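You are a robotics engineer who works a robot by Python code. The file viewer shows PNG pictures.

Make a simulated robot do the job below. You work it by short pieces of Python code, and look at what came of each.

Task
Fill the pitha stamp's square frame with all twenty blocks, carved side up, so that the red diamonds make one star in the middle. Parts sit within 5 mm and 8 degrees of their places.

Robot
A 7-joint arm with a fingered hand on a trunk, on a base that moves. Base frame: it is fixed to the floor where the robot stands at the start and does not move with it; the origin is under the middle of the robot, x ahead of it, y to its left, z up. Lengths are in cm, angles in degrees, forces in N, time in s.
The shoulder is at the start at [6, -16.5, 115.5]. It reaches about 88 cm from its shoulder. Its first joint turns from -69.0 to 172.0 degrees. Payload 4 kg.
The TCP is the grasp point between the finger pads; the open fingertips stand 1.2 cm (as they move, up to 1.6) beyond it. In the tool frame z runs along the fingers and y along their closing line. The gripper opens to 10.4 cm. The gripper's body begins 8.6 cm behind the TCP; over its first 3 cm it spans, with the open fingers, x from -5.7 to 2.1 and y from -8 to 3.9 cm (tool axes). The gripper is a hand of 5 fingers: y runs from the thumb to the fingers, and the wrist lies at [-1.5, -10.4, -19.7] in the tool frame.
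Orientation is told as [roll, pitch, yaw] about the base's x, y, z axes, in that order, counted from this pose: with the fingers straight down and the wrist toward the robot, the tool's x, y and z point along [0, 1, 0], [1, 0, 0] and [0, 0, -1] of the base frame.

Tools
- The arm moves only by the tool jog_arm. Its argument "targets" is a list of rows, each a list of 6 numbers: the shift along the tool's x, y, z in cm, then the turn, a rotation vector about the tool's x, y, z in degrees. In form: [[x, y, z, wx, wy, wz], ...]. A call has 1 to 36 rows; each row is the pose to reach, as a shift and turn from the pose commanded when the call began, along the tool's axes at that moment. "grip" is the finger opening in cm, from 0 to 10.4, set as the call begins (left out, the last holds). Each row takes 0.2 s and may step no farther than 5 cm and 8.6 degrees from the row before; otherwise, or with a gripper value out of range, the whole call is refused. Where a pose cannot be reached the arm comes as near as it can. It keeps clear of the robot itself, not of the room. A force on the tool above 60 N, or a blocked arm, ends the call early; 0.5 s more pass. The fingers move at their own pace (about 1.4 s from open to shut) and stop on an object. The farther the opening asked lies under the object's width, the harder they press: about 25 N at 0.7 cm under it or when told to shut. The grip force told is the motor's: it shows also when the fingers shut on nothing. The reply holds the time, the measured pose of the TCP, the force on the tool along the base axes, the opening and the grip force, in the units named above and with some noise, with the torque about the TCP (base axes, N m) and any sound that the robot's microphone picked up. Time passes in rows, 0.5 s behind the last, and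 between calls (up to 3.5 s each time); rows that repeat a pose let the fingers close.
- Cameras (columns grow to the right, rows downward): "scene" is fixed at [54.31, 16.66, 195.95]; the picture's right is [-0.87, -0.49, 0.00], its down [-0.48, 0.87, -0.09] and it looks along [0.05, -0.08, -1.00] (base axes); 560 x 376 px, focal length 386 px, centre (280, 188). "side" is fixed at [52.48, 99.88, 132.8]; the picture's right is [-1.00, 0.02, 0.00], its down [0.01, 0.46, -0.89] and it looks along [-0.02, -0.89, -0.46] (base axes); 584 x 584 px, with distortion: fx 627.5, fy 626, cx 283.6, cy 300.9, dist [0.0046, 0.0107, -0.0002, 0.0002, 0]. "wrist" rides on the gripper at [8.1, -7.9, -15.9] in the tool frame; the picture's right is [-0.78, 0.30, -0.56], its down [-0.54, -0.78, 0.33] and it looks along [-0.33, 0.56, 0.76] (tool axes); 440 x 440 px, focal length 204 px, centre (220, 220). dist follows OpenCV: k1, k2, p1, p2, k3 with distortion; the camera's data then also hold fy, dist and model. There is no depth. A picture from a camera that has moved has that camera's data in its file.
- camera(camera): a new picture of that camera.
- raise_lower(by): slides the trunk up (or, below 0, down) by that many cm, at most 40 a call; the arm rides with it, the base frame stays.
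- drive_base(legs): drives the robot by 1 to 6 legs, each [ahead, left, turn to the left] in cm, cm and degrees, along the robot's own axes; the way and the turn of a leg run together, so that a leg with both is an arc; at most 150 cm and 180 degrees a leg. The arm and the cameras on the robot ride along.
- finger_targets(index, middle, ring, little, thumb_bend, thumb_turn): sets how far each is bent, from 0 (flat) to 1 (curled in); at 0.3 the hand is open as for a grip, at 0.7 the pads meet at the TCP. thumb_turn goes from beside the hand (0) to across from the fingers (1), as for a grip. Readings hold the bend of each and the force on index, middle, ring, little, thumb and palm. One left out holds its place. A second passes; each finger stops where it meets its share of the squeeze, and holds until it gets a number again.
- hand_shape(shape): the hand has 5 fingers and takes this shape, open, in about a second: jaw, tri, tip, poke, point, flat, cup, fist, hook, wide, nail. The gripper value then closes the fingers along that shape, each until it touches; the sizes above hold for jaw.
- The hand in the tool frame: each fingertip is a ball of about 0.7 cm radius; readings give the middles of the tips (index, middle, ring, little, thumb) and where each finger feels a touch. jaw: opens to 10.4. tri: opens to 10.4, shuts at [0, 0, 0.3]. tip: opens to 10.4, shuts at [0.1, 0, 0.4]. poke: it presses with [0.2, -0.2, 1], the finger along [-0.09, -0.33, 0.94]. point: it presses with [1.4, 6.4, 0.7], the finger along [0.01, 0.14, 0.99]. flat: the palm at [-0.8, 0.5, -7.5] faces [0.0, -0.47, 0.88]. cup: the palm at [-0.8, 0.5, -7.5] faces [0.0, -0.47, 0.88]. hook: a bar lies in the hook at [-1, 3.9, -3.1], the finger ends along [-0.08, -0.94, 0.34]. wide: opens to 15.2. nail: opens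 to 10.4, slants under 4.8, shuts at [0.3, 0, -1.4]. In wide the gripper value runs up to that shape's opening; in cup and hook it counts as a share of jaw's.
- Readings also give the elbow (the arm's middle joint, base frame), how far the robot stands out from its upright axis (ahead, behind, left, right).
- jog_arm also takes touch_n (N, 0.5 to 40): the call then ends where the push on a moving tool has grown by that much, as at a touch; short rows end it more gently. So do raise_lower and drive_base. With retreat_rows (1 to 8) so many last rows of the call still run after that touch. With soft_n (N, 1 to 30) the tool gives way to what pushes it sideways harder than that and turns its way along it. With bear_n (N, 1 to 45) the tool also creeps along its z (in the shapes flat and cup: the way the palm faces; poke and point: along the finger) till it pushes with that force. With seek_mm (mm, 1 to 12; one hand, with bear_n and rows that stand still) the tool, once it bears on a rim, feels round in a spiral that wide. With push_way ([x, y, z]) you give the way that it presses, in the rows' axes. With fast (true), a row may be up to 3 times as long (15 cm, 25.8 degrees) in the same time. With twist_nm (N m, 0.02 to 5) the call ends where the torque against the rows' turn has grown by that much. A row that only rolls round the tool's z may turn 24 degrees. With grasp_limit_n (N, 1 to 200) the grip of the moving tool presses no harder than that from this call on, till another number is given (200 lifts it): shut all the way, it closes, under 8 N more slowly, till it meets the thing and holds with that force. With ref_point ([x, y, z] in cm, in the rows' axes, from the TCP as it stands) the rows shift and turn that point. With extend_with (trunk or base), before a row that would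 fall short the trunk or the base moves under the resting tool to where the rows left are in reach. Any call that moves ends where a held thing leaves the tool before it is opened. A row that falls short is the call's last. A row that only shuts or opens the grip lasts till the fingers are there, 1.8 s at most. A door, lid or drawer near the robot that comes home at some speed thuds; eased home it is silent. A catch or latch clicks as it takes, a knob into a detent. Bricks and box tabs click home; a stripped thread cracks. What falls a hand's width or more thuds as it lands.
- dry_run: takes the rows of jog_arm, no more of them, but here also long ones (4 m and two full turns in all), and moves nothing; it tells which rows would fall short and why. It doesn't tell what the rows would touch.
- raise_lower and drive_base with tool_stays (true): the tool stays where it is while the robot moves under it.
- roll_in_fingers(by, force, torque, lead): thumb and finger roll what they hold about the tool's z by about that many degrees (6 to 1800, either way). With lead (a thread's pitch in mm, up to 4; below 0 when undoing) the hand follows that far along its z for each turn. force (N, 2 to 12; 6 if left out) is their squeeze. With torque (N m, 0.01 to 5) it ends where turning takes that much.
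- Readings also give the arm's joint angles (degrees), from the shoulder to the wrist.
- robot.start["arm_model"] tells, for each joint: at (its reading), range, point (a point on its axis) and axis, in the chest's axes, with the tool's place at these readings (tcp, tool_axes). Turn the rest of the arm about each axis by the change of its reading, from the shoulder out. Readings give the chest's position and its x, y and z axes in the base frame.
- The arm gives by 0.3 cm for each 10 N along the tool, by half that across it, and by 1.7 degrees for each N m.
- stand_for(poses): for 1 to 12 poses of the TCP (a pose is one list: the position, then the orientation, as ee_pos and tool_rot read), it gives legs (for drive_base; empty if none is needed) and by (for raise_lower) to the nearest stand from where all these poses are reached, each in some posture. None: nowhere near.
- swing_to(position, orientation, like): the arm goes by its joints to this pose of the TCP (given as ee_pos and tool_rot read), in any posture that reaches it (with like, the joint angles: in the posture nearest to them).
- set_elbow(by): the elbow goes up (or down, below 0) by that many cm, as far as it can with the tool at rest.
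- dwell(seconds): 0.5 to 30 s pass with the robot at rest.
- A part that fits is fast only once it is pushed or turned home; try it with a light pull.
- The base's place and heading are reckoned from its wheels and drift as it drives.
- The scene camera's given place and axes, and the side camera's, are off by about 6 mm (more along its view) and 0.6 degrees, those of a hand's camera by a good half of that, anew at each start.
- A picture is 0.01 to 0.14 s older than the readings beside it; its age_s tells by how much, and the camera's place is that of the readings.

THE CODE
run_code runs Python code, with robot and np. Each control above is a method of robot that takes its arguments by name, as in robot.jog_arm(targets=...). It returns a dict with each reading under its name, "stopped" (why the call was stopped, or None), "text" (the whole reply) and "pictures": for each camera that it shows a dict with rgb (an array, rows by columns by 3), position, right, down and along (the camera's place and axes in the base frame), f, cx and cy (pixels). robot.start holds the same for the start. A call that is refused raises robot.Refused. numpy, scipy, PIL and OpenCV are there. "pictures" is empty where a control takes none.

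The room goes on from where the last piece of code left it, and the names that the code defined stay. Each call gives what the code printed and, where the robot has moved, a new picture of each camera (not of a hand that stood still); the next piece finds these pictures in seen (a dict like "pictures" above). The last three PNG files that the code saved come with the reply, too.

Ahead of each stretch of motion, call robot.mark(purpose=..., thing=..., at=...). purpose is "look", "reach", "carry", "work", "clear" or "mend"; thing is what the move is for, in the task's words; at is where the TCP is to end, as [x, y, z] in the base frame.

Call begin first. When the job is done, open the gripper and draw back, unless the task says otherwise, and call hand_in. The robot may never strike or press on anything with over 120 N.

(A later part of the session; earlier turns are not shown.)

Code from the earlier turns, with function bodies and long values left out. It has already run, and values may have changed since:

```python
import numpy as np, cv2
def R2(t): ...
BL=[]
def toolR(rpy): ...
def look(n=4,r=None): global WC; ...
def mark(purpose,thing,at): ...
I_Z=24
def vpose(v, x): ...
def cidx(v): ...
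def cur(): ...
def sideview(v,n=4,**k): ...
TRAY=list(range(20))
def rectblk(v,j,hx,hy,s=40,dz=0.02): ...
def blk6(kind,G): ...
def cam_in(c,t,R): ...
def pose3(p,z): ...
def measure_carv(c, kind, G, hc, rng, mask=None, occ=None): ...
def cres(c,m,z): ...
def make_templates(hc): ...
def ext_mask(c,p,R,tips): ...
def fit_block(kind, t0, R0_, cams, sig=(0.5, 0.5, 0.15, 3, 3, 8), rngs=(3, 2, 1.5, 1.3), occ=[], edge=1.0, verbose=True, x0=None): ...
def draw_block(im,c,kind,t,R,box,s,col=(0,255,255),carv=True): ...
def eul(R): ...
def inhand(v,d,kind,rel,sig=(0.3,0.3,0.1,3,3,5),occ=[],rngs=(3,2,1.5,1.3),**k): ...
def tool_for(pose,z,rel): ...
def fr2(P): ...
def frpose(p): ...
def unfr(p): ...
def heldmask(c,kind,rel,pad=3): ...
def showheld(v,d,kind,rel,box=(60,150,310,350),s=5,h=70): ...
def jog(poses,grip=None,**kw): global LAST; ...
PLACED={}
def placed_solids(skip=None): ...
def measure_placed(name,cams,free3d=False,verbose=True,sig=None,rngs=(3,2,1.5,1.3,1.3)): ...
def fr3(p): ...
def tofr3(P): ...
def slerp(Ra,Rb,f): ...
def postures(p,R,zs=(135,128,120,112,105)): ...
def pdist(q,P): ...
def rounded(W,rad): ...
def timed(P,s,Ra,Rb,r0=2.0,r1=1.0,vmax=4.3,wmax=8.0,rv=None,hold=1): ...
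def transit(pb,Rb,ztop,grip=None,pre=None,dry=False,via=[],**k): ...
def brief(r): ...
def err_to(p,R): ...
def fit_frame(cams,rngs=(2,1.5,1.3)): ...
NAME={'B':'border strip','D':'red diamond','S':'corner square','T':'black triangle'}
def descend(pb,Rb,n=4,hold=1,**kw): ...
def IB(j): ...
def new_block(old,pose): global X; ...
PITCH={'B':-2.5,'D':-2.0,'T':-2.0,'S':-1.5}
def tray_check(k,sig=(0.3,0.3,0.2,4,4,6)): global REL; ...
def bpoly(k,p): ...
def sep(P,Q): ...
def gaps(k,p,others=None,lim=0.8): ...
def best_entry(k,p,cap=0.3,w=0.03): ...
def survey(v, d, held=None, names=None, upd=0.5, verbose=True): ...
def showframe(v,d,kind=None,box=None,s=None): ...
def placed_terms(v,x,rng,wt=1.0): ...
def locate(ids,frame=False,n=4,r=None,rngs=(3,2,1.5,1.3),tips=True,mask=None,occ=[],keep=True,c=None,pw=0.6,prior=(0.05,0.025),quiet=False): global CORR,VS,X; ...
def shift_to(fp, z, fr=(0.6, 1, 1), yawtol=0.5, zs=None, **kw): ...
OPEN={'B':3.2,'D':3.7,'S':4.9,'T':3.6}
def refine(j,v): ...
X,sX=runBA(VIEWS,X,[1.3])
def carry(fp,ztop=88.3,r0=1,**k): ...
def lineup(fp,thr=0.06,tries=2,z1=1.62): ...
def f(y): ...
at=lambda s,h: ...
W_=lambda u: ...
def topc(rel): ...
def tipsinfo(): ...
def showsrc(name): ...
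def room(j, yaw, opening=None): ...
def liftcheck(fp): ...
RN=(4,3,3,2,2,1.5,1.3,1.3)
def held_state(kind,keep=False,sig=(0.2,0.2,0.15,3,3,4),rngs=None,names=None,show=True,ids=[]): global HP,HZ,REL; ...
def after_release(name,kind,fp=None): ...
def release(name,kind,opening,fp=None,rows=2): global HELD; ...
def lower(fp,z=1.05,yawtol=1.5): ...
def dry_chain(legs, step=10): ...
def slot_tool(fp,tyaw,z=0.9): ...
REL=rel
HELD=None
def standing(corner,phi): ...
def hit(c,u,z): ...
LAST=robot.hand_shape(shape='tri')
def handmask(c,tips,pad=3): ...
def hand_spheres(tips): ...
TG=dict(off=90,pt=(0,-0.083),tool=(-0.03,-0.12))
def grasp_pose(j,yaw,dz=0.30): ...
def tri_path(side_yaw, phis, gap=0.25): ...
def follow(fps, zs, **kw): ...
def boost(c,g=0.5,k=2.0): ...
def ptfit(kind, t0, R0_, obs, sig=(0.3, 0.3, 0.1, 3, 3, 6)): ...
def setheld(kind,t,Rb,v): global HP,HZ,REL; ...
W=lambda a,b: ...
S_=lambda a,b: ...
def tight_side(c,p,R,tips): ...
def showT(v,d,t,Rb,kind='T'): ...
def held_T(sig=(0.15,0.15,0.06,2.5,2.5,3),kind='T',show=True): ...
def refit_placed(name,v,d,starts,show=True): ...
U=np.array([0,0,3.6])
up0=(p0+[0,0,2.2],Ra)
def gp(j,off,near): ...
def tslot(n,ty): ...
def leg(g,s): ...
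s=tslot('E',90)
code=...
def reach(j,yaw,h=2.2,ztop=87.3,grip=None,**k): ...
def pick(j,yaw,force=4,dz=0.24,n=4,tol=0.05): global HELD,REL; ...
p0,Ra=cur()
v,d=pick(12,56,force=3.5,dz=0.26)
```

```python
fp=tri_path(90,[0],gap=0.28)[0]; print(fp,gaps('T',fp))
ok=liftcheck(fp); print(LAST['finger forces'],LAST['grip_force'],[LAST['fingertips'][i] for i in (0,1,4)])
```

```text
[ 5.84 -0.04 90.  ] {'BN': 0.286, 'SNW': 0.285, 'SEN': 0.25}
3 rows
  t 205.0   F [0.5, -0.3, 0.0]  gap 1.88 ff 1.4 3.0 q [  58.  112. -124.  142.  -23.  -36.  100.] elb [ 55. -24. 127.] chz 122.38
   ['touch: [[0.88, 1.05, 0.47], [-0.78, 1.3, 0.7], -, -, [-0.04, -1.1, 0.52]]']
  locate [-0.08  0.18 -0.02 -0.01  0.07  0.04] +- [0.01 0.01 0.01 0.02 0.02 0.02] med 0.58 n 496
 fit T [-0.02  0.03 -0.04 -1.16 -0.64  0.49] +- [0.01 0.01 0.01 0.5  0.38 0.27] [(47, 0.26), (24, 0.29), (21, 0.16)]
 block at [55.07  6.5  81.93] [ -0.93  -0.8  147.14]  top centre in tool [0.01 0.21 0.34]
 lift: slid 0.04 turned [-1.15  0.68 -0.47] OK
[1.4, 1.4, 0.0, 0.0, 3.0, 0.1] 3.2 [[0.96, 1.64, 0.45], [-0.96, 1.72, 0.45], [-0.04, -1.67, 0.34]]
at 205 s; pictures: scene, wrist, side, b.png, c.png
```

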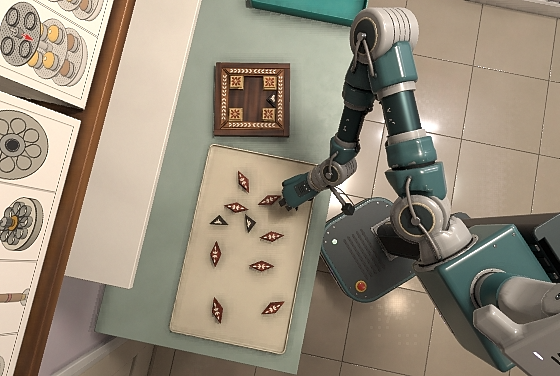

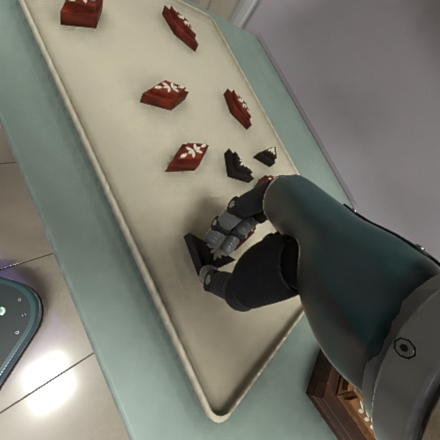

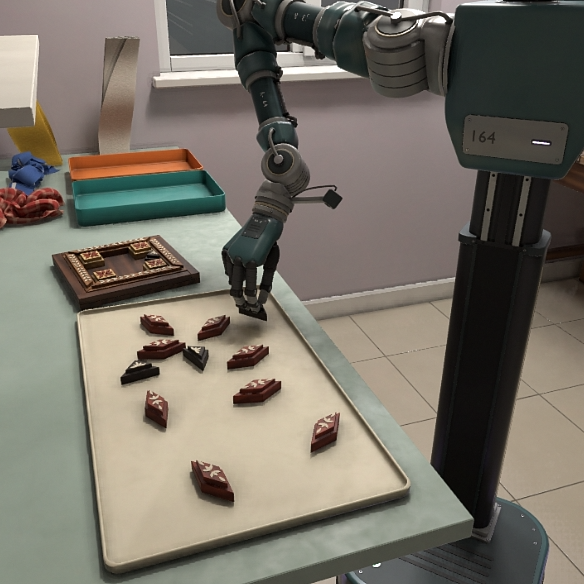

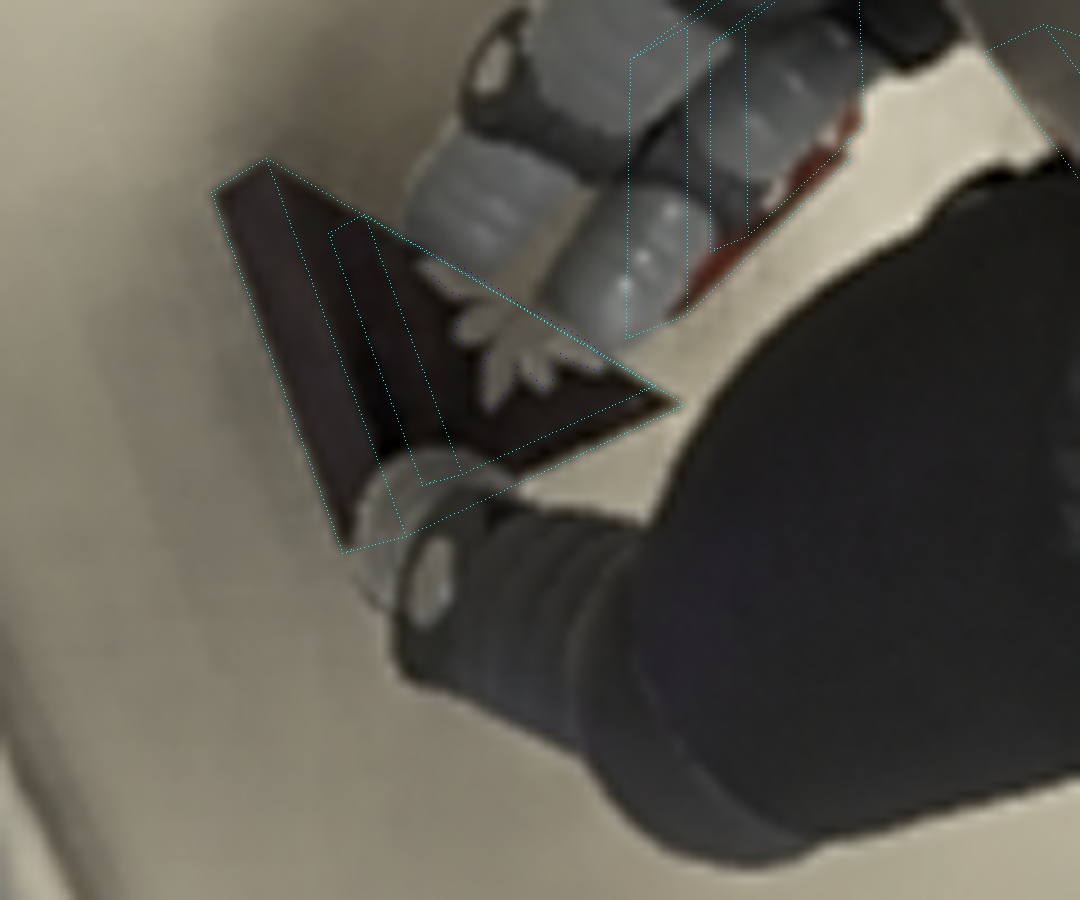

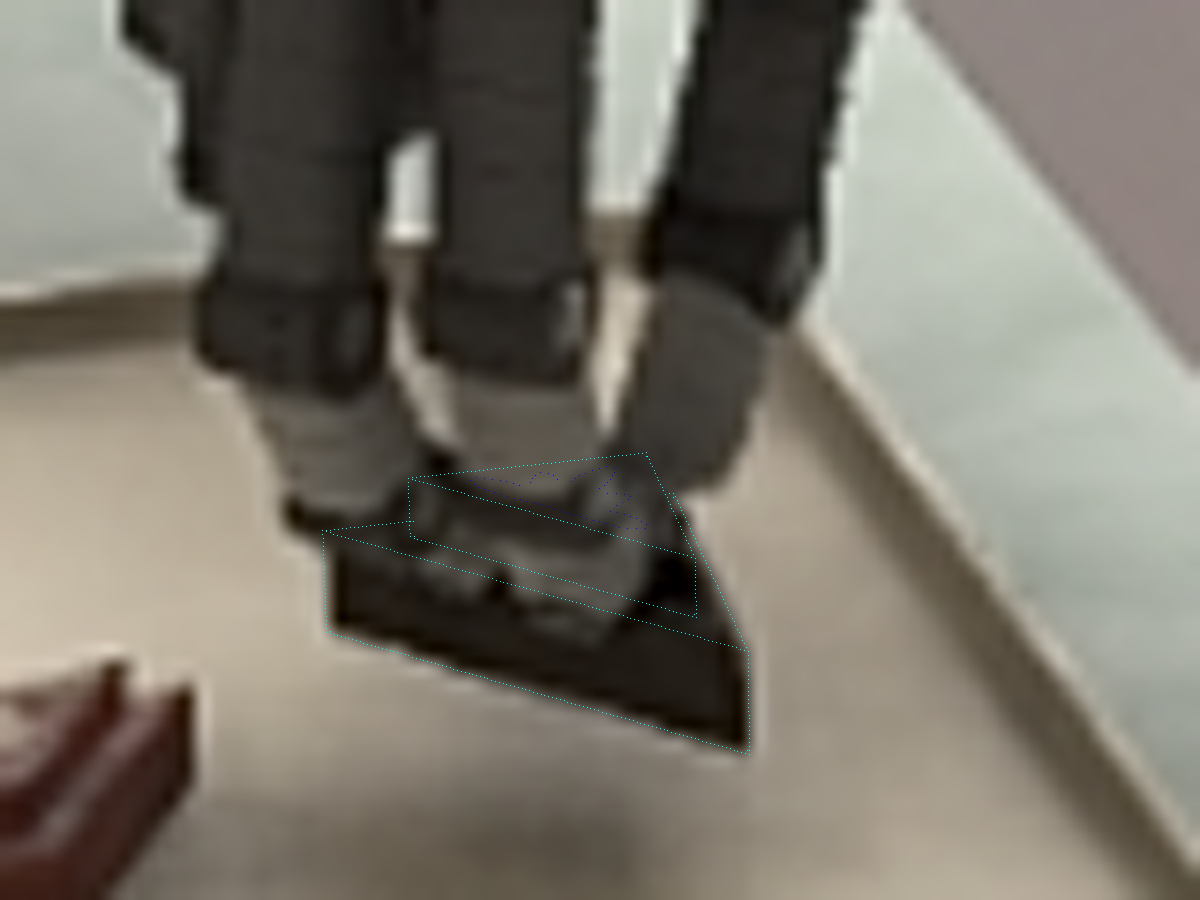

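```python
code='''
def carry(fp,ztop=86.7,r0=1,vmax=3.8,z=2.35,**k):
    kind=BL[HELD][0]; ph,Rh=tool_for(unfr(fp),X[31]+z,REL); mark('carry',NAME[kind],ph-[0,0,z-1.05])
    transit(ph,Rh,ztop,r0=r0,vmax=vmax,**k); print('  ',LAST['finger forces'])
    return held_T(sig=(0.12,0.12,0.04,1.5,1.5,3)) if kind=='T' else held_state(kind,sig=(0.2,0.2,0.06,2.5,2.5,4))
'''
open('lib46.py','w').write(code); exec(code)
v,d=carry(fp)
```

```text
14 rows
  t 208.2   F [-0.8, 0.2, -0.1]  gap 1.88 ff 1.5 3.0 q [  45.  112. -102.   88.    5.    4.  107.] elb [ 57. -23. 130.] chz 122.38
   ['touch: [[0.92, 1.11, 0.5], [-0.7, 1.21, 0.77], -, -, [0.05, -1.14, 0.53]]']
   [1.5, 1.2, 0.1, 0.0, 3.0, 0.0]
  locate [ 0.17 -0.15  0.03  0.08  0.02  0.03] +- [0.   0.   0.   0.02 0.02 0.01] med 0.41 n 1436
 fit T [ 0.   -0.01 -0.04 -0.58 -0.59 -0.47] +- [0.01 0.01 0.02 0.4  0.38 0.27] [(70, 0.72), (34, 0.67), (24, 0.42), (8, 0.5)]
 survey {'BE': [0.05, 0.18, -0.51], 'BN': [0.01, 0.0, 0.31], 'BW': [-0.02, 0.0, -0.05], 'SNW': [0.0, 0.0, -0.08], 'SWS': [0.01, -0.0, -0.11], 'SSE': [0.04, -0.04, 0.12], 'TS': [-0.03, -0.04, 0.33]}
 IN FRAME [ 5.86  0.07 89.59] above floor 2.21 tilt [-0.84 -0.6 ] {'BN': 0.252, 'SNW': 0.176, 'SEN': 0.36} top in tool [0.01 0.22 0.39]
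at 208 s; pictures: scene, wrist, side, b.png, c.png
```

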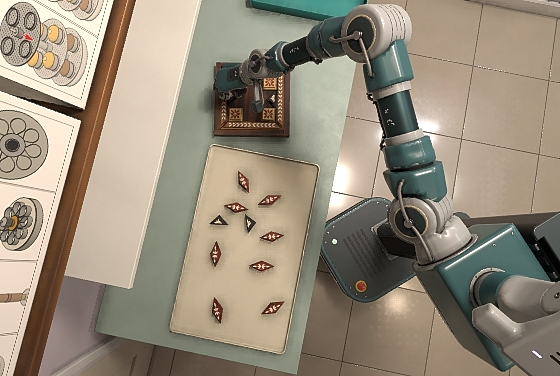

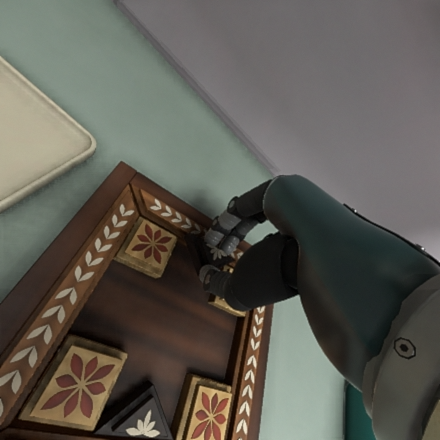

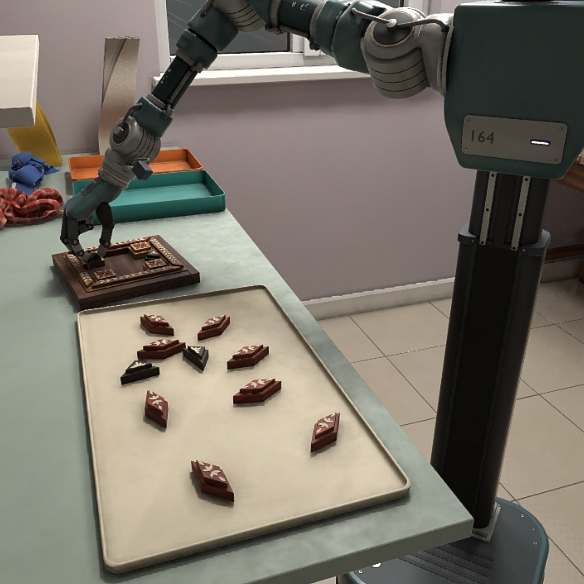

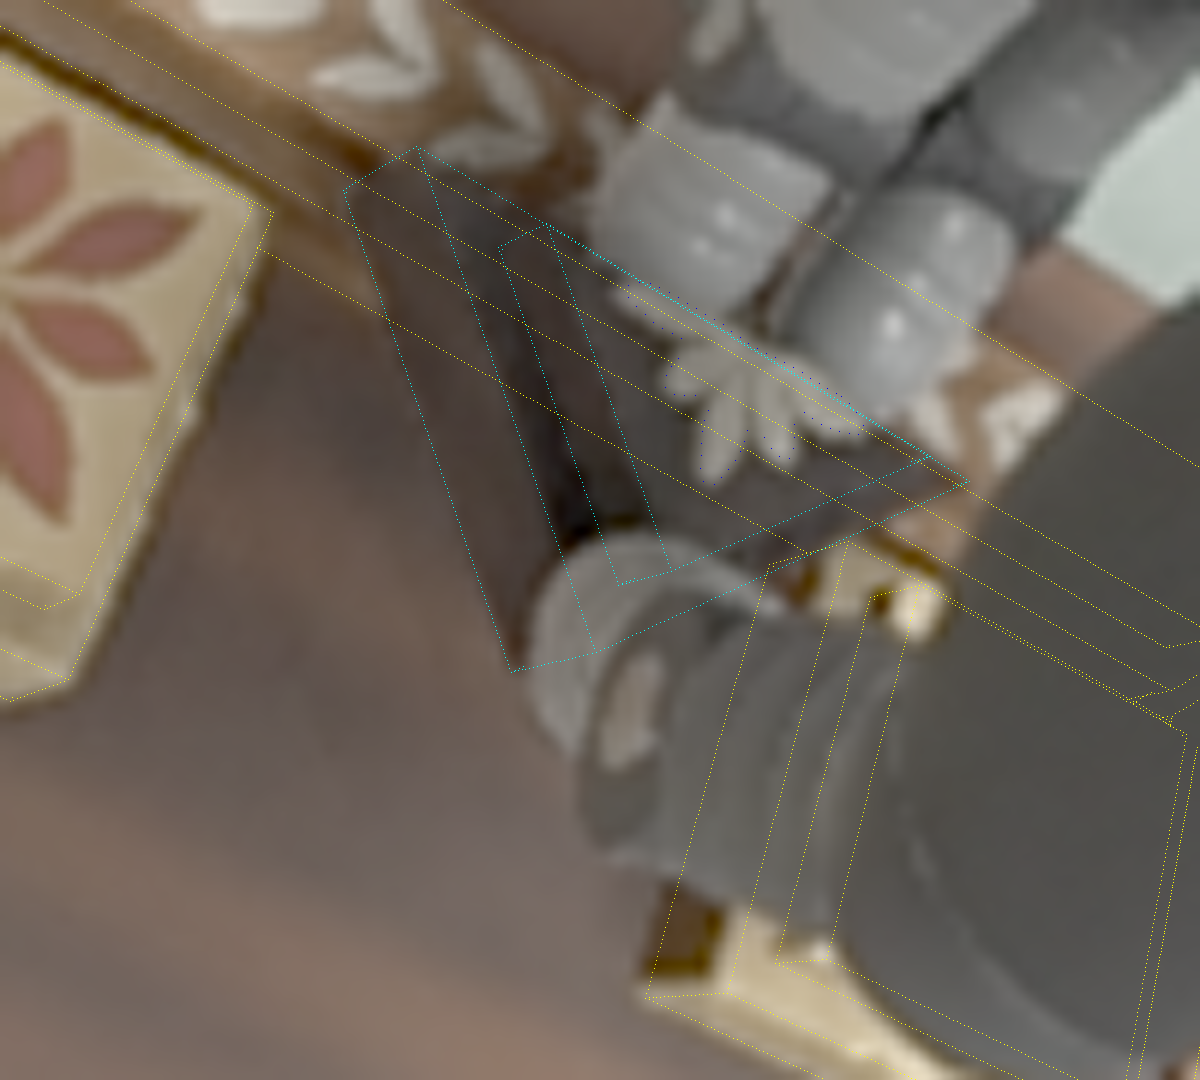

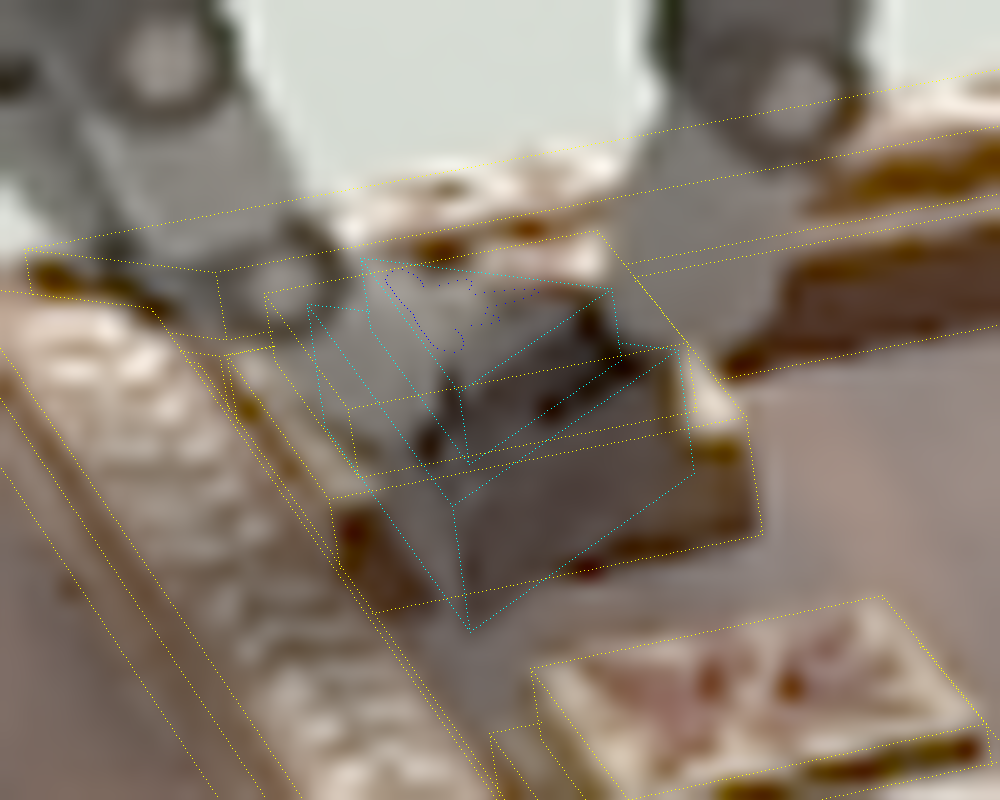

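```python
shift_to(fp,1.05,fr=(0.6,1,1,1),zs=(0.25,0.6,1,1),yawtol=1.5); print(LAST['finger forces']); v,d=held_T(sig=(0.1,0.1,0.03,1.5,1.5,2)); print(PLACED['BE'])
```

```text
4 rows
  t 209.7   F [0.2, 0.0, -0.4]  gap 1.88 ff 1.4 3.0 q [  48.  111. -105.   86.    6.    4.  105.] elb [ 57. -23. 129.] chz 122.38
   ['touch: [[0.96, 1.11, 0.52], [-0.71, 1.16, 0.73], -, -, [-0.01, -1.15, 0.5]]']
[1.4, 1.1, 0.0, 0.1, 3.0, 0.0]
  locate [ 0.08 -0.11  0.04  0.02  0.03  0.03] +- [0.   0.   0.   0.02 0.02 0.01] med 0.38 n 1579
 fit T [-0.    0.01 -0.    0.32  1.   -0.43] +- [0.01 0.01 0.02 0.41 0.37 0.27] [(75, 0.58), (36, 0.59), (25, 0.37), (17, 0.18)]
 survey {'BE': [0.02, 0.07, -0.18], 'BN': [0.0, -0.0, 0.13], 'BW': [-0.01, -0.0, -0.03], 'SNW': [-0.0, -0.0, 0.0], 'SWS': [-0.01, -0.0, -0.05], 'SSE': [0.01, -0.04, 0.07], 'TS': [-0.03, -0.03, 0.43]}
 IN FRAME [ 5.73 -0.19 89.13] above floor 1.22 tilt [-0.47  0.44] {'BN': 0.355, 'SNW': 0.449, 'SEN': 0.085} top in tool [0.01 0.21 0.39]
['B', array([-0.06, -8.33, -0.32])]
at 210 s; pictures: scene, wrist, side, b.png, c.png
```

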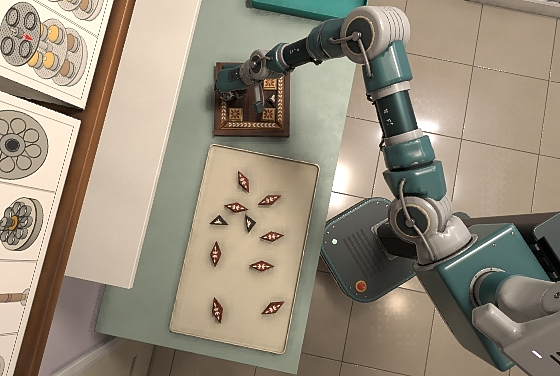

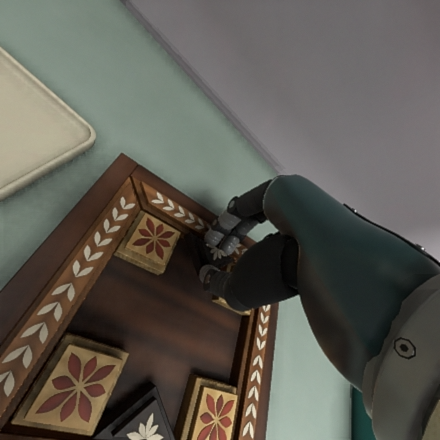

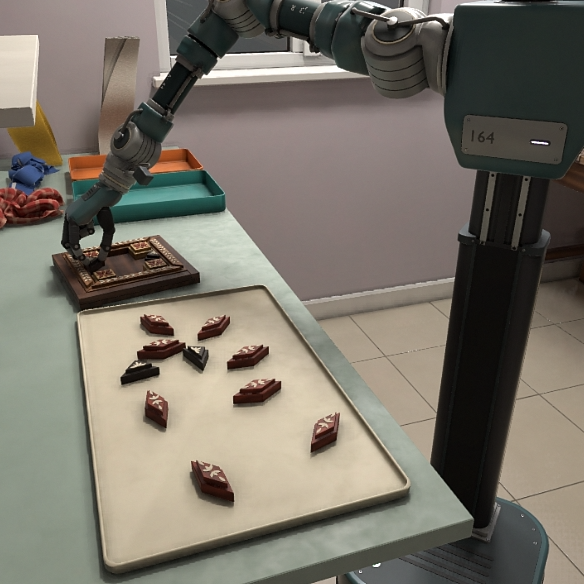

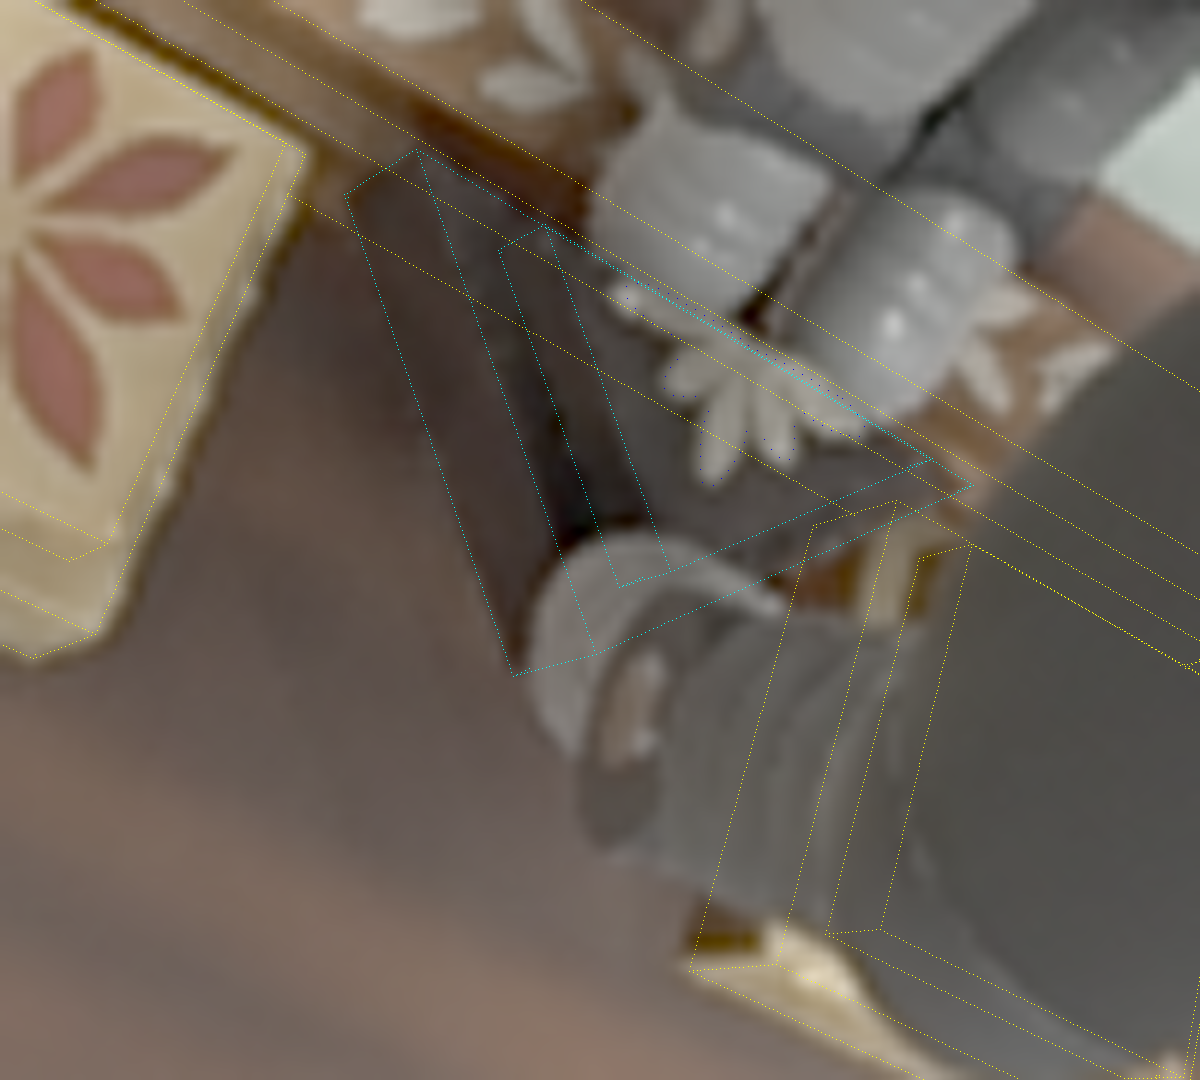

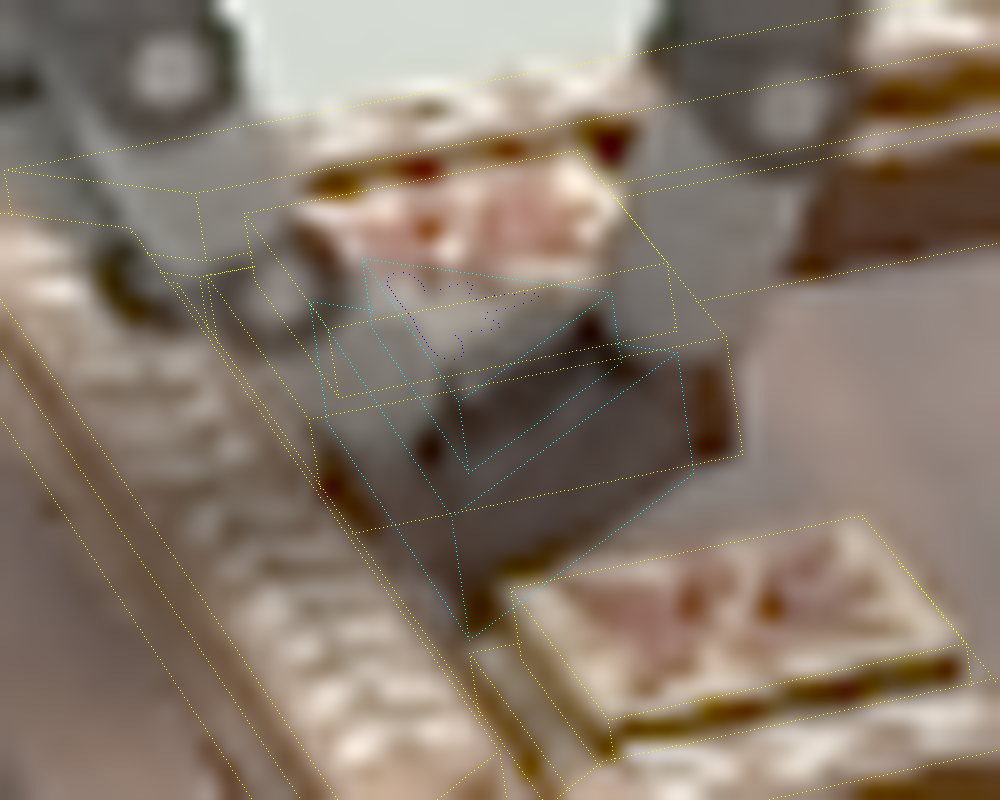

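```python
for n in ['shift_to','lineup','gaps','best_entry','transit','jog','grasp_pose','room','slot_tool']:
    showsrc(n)
v,d=held_T()
```

```text
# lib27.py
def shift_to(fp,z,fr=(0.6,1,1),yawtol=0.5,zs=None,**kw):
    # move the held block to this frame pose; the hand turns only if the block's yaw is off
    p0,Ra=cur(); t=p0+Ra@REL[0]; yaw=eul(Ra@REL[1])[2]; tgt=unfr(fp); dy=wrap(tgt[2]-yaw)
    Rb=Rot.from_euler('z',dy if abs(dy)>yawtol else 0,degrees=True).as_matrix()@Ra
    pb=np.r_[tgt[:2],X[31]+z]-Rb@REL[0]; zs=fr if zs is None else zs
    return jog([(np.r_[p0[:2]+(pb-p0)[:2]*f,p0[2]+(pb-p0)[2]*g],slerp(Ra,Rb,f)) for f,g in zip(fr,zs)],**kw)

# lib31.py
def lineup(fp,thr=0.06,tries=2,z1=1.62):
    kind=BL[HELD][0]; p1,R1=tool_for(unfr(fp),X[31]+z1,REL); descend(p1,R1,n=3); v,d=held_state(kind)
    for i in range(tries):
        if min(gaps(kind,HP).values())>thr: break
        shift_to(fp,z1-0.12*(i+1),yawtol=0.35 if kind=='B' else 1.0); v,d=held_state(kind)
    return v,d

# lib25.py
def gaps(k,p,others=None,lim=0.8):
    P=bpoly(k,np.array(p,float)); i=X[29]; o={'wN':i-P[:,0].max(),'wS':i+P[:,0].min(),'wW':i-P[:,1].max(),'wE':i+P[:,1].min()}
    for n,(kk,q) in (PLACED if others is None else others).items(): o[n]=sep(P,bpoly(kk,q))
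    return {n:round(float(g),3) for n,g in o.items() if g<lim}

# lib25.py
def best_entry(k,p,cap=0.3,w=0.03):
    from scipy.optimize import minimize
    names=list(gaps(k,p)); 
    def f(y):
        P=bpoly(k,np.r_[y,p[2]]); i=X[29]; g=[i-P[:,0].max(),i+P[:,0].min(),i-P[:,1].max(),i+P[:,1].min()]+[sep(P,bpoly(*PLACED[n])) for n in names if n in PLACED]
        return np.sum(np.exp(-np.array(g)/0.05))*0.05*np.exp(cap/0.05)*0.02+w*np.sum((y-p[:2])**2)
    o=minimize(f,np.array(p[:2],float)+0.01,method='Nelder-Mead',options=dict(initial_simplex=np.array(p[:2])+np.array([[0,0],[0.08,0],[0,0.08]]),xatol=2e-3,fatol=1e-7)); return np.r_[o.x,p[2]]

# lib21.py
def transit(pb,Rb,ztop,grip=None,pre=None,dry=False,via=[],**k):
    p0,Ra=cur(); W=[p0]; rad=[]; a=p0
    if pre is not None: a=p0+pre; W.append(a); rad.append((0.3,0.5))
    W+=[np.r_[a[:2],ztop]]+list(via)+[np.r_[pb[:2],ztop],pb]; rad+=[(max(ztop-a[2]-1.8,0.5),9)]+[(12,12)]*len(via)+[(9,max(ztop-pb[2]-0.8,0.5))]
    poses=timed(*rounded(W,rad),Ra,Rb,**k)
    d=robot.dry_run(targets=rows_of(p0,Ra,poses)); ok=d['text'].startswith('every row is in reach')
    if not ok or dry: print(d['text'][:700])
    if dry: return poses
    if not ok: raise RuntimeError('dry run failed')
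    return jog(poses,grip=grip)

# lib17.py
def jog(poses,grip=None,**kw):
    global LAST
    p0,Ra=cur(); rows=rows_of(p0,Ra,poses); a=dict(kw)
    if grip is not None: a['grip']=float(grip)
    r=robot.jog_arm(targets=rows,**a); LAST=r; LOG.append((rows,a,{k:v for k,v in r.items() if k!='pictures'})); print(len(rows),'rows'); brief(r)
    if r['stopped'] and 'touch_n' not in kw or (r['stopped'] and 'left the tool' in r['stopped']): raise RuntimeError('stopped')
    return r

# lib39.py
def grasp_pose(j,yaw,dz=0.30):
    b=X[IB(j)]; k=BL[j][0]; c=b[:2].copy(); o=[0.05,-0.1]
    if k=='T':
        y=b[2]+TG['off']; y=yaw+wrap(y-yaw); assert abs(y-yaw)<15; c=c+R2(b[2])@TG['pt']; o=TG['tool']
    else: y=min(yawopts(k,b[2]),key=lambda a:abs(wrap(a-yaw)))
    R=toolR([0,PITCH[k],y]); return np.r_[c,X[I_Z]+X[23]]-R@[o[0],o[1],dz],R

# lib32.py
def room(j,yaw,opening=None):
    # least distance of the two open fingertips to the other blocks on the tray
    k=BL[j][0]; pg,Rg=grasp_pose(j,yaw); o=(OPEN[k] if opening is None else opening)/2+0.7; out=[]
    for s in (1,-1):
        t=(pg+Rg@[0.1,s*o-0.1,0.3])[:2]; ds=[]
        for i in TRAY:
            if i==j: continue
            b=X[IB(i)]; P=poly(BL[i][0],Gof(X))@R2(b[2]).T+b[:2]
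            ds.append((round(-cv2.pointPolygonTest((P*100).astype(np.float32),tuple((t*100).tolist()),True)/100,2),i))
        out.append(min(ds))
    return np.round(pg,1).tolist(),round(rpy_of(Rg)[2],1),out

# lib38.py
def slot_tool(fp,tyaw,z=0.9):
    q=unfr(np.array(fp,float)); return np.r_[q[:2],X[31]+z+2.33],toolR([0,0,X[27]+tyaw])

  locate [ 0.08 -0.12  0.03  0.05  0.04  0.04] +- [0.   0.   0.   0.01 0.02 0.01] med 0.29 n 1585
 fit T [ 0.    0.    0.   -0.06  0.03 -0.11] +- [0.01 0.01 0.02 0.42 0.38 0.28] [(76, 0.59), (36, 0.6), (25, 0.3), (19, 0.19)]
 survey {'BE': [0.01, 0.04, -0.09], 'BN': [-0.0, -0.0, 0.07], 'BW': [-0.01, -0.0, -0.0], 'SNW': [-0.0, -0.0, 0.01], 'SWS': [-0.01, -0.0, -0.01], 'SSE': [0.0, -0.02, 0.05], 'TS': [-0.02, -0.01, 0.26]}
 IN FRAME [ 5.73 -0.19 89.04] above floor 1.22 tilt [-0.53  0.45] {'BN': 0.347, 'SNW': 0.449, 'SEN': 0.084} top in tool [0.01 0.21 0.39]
at 210 s; pictures: b.png, c.png
```

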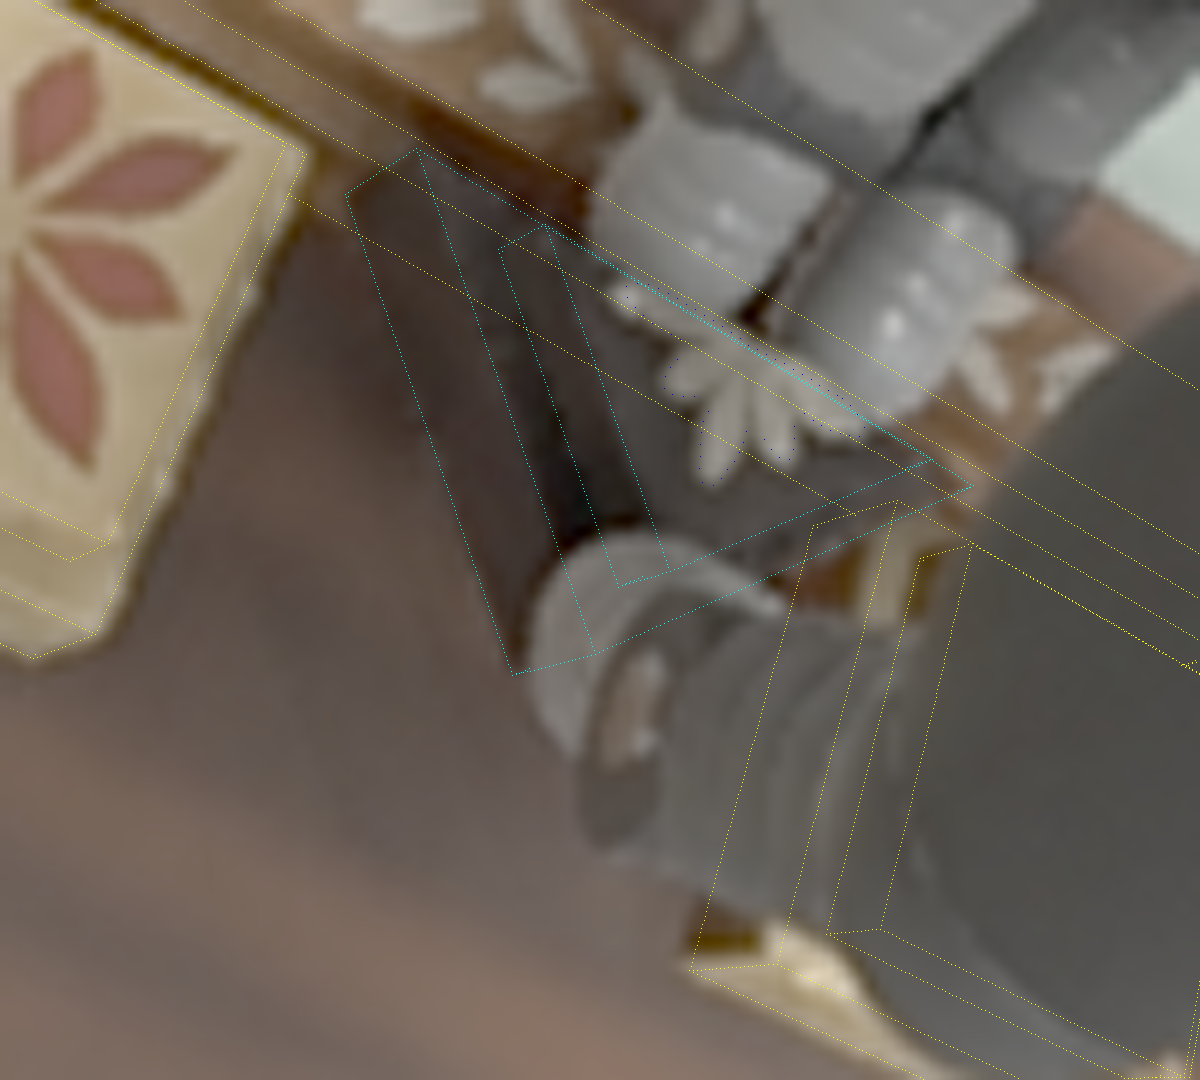

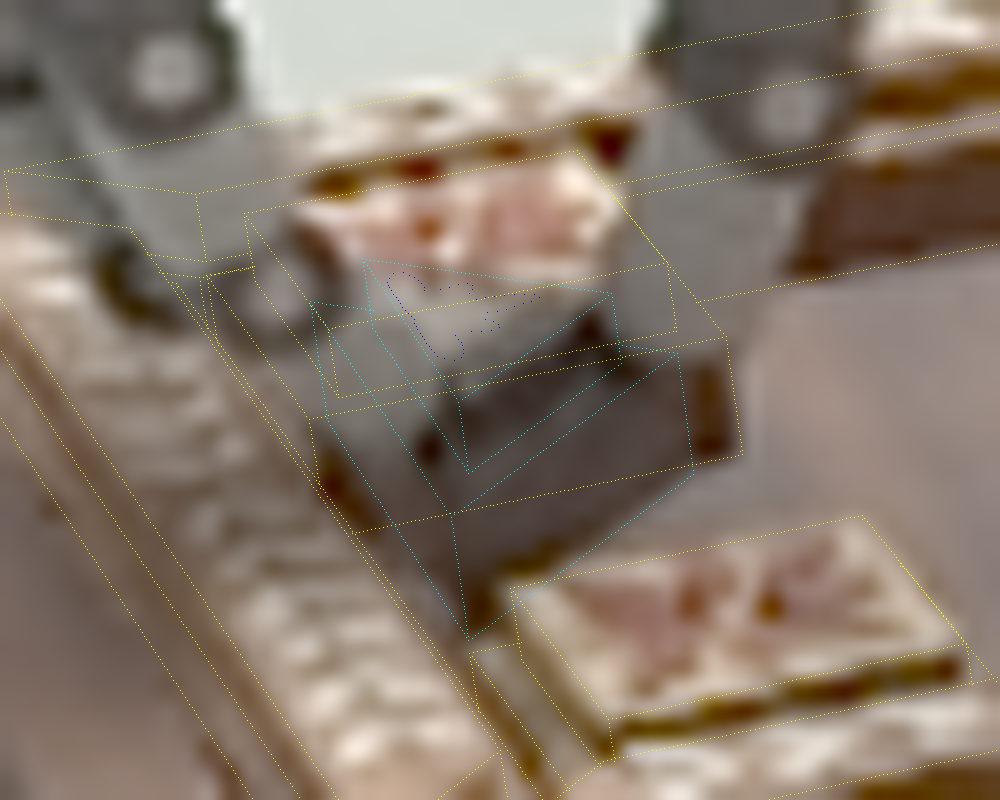

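```python
print(gaps('T',[6.05,-0.03,90]))
r=shift_to([6.05,-0.03,90],1.03,fr=(0.6,1,1),zs=(0.5,1,1),yawtol=0.5,touch_n=3)
v,d=held_T()
```

```text
{'BN': 0.072, 'SNW': 0.314, 'SEN': 0.337}
3 rows
  t 210.7   F [-0.1, 0.2, -0.1]  gap 1.88 ff 1.5 3.0 q [  48.  111. -105.   86.    5.    5.  105.] elb [ 57. -23. 129.] chz 122.38
   ['touch: [[0.95, 1.14, 0.51], [-0.68, 1.26, 0.65], -, -, [0.01, -0.97, 0.47]]']
  locate [ 0.21 -0.01  0.11  0.08  0.03  0.01] +- [0.   0.   0.   0.01 0.02 0.01] med 0.28 n 1545
 fit T [ 0.02  0.01  0.02  1.    0.46 -0.73] +- [0.01 0.01 0.02 0.43 0.37 0.28] [(64, 0.73), (36, 0.59), (24, 0.56), (11, 0.67)]
 survey {'BE': [0.0, 0.03, -0.03], 'BN': [0.0, 0.0, 0.08], 'BW': [-0.01, -0.0, 0.01], 'SNW': [-0.0, -0.0, 0.01], 'SWS': [0.0, -0.0, 0.06], 'SSE': [0.01, -0.01, 0.13]}
 IN FRAME [ 5.99  0.04 89.42] above floor 1.11 tilt [0.54 0.68] {'BN': 0.098, 'SNW': 0.258, 'SEN': 0.318} top in tool [0.03 0.2  0.37]
at 211 s; pictures: scene, wrist, side, b.png, c.png
```

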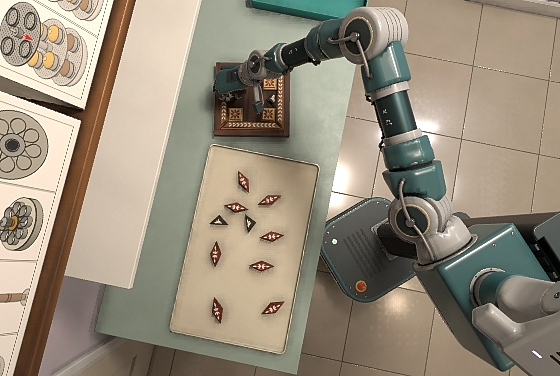

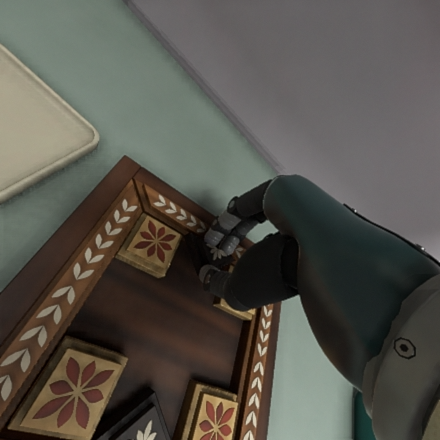

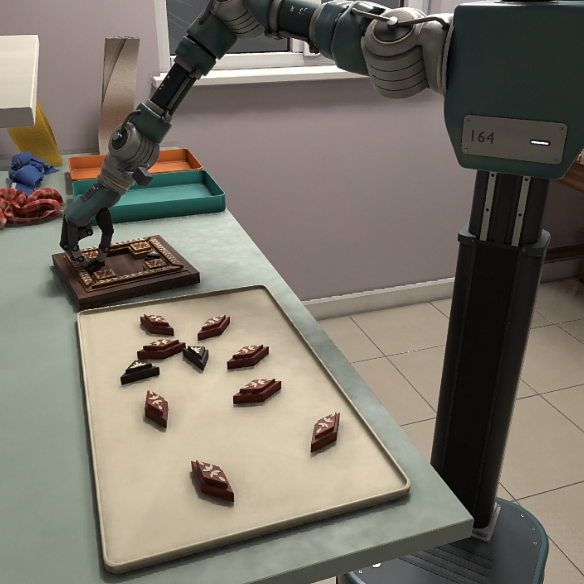

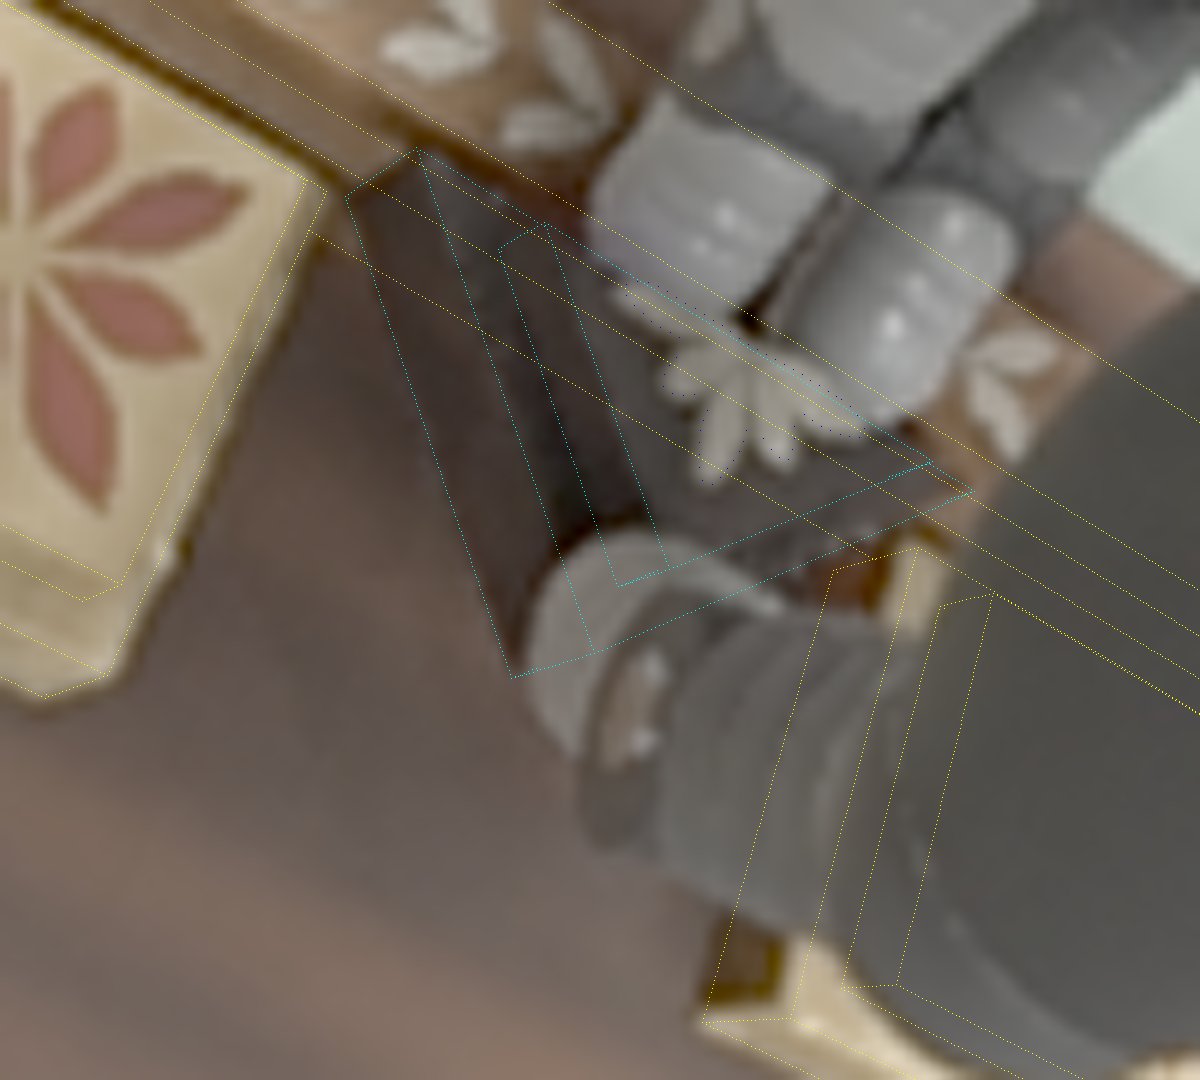

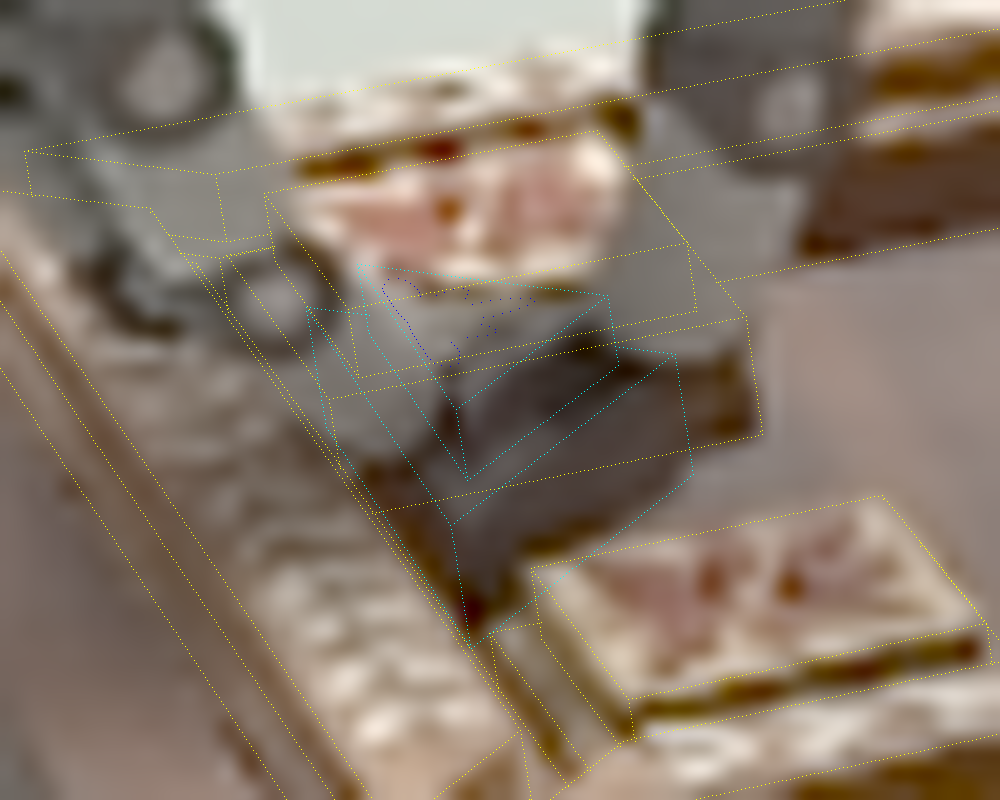

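```python
p0,Ra=cur(); mark('clear',NAME['T'],p0)
pp=p0+np.r_[R2(X[27])@[0.06,0],-0.04]
jog([(pp,Ra)]*2,grip=2.7); HELD=None
v,d=after_release('TN','T')
refit_placed('TN',v,d,[[6.0,0.03,90],[5.8,0.03,90],[5.9,0.15,93],[5.9,-0.1,87]])
```

```text
2 rows
  t 212.4   F [0.3, 0.4, 0.4]  gap 2.71 ff 0.0 0.0 q [  48.  110. -104.   85.    5.    5.  105.] elb [ 57. -22. 128.] chz 122.38
  locate [ 0.01 -0.09  0.06  0.05  0.07  0.07] +- [0.   0.   0.   0.01 0.02 0.01] med 0.28 n 1525
 fit T [-0.02 -0.01 -0.04 -2.03 -3.44  1.59] +- [0.02 0.01 0.03 0.72 0.78 0.49] [(77, 0.36), (70, 0.56), (13, 0.51), (19, 0.17)]
 PLACED TN [ 5.89 -0.06 90.61] free fit: z -0.04 tilt [-2.08 -3.41] {'BN': 0.226, 'SNW': 0.287, 'SEN': 0.245}
 survey {'BE': [0.0, 0.02, -0.12], 'BN': [-0.01, 0.0, -0.08], 'BW': [-0.01, -0.0, 0.03], 'SNW': [-0.0, -0.0, -0.03], 'SWS': [0.01, -0.0, 0.05], 'SSE': [0.0, 0.0, 0.13]}
  start [6.0, 0.03, 90] -> [ 5.88 -0.05 90.66] score 97.9
  start [5.8, 0.03, 90] -> [ 5.88 -0.05 90.61] score 98.0
  start [5.9, 0.15, 93] -> [ 5.89 -0.05 91.07] score 97.7
  start [5.9, -0.1, 87] -> [ 5.88 -0.05 90.43] score 98.2
 PLACED TN [ 5.88 -0.05 90.43] {'BN': 0.234, 'SNW': 0.281, 'SEN': 0.25}
at 212 s; pictures: scene, wrist, side, b.png, c.png
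```

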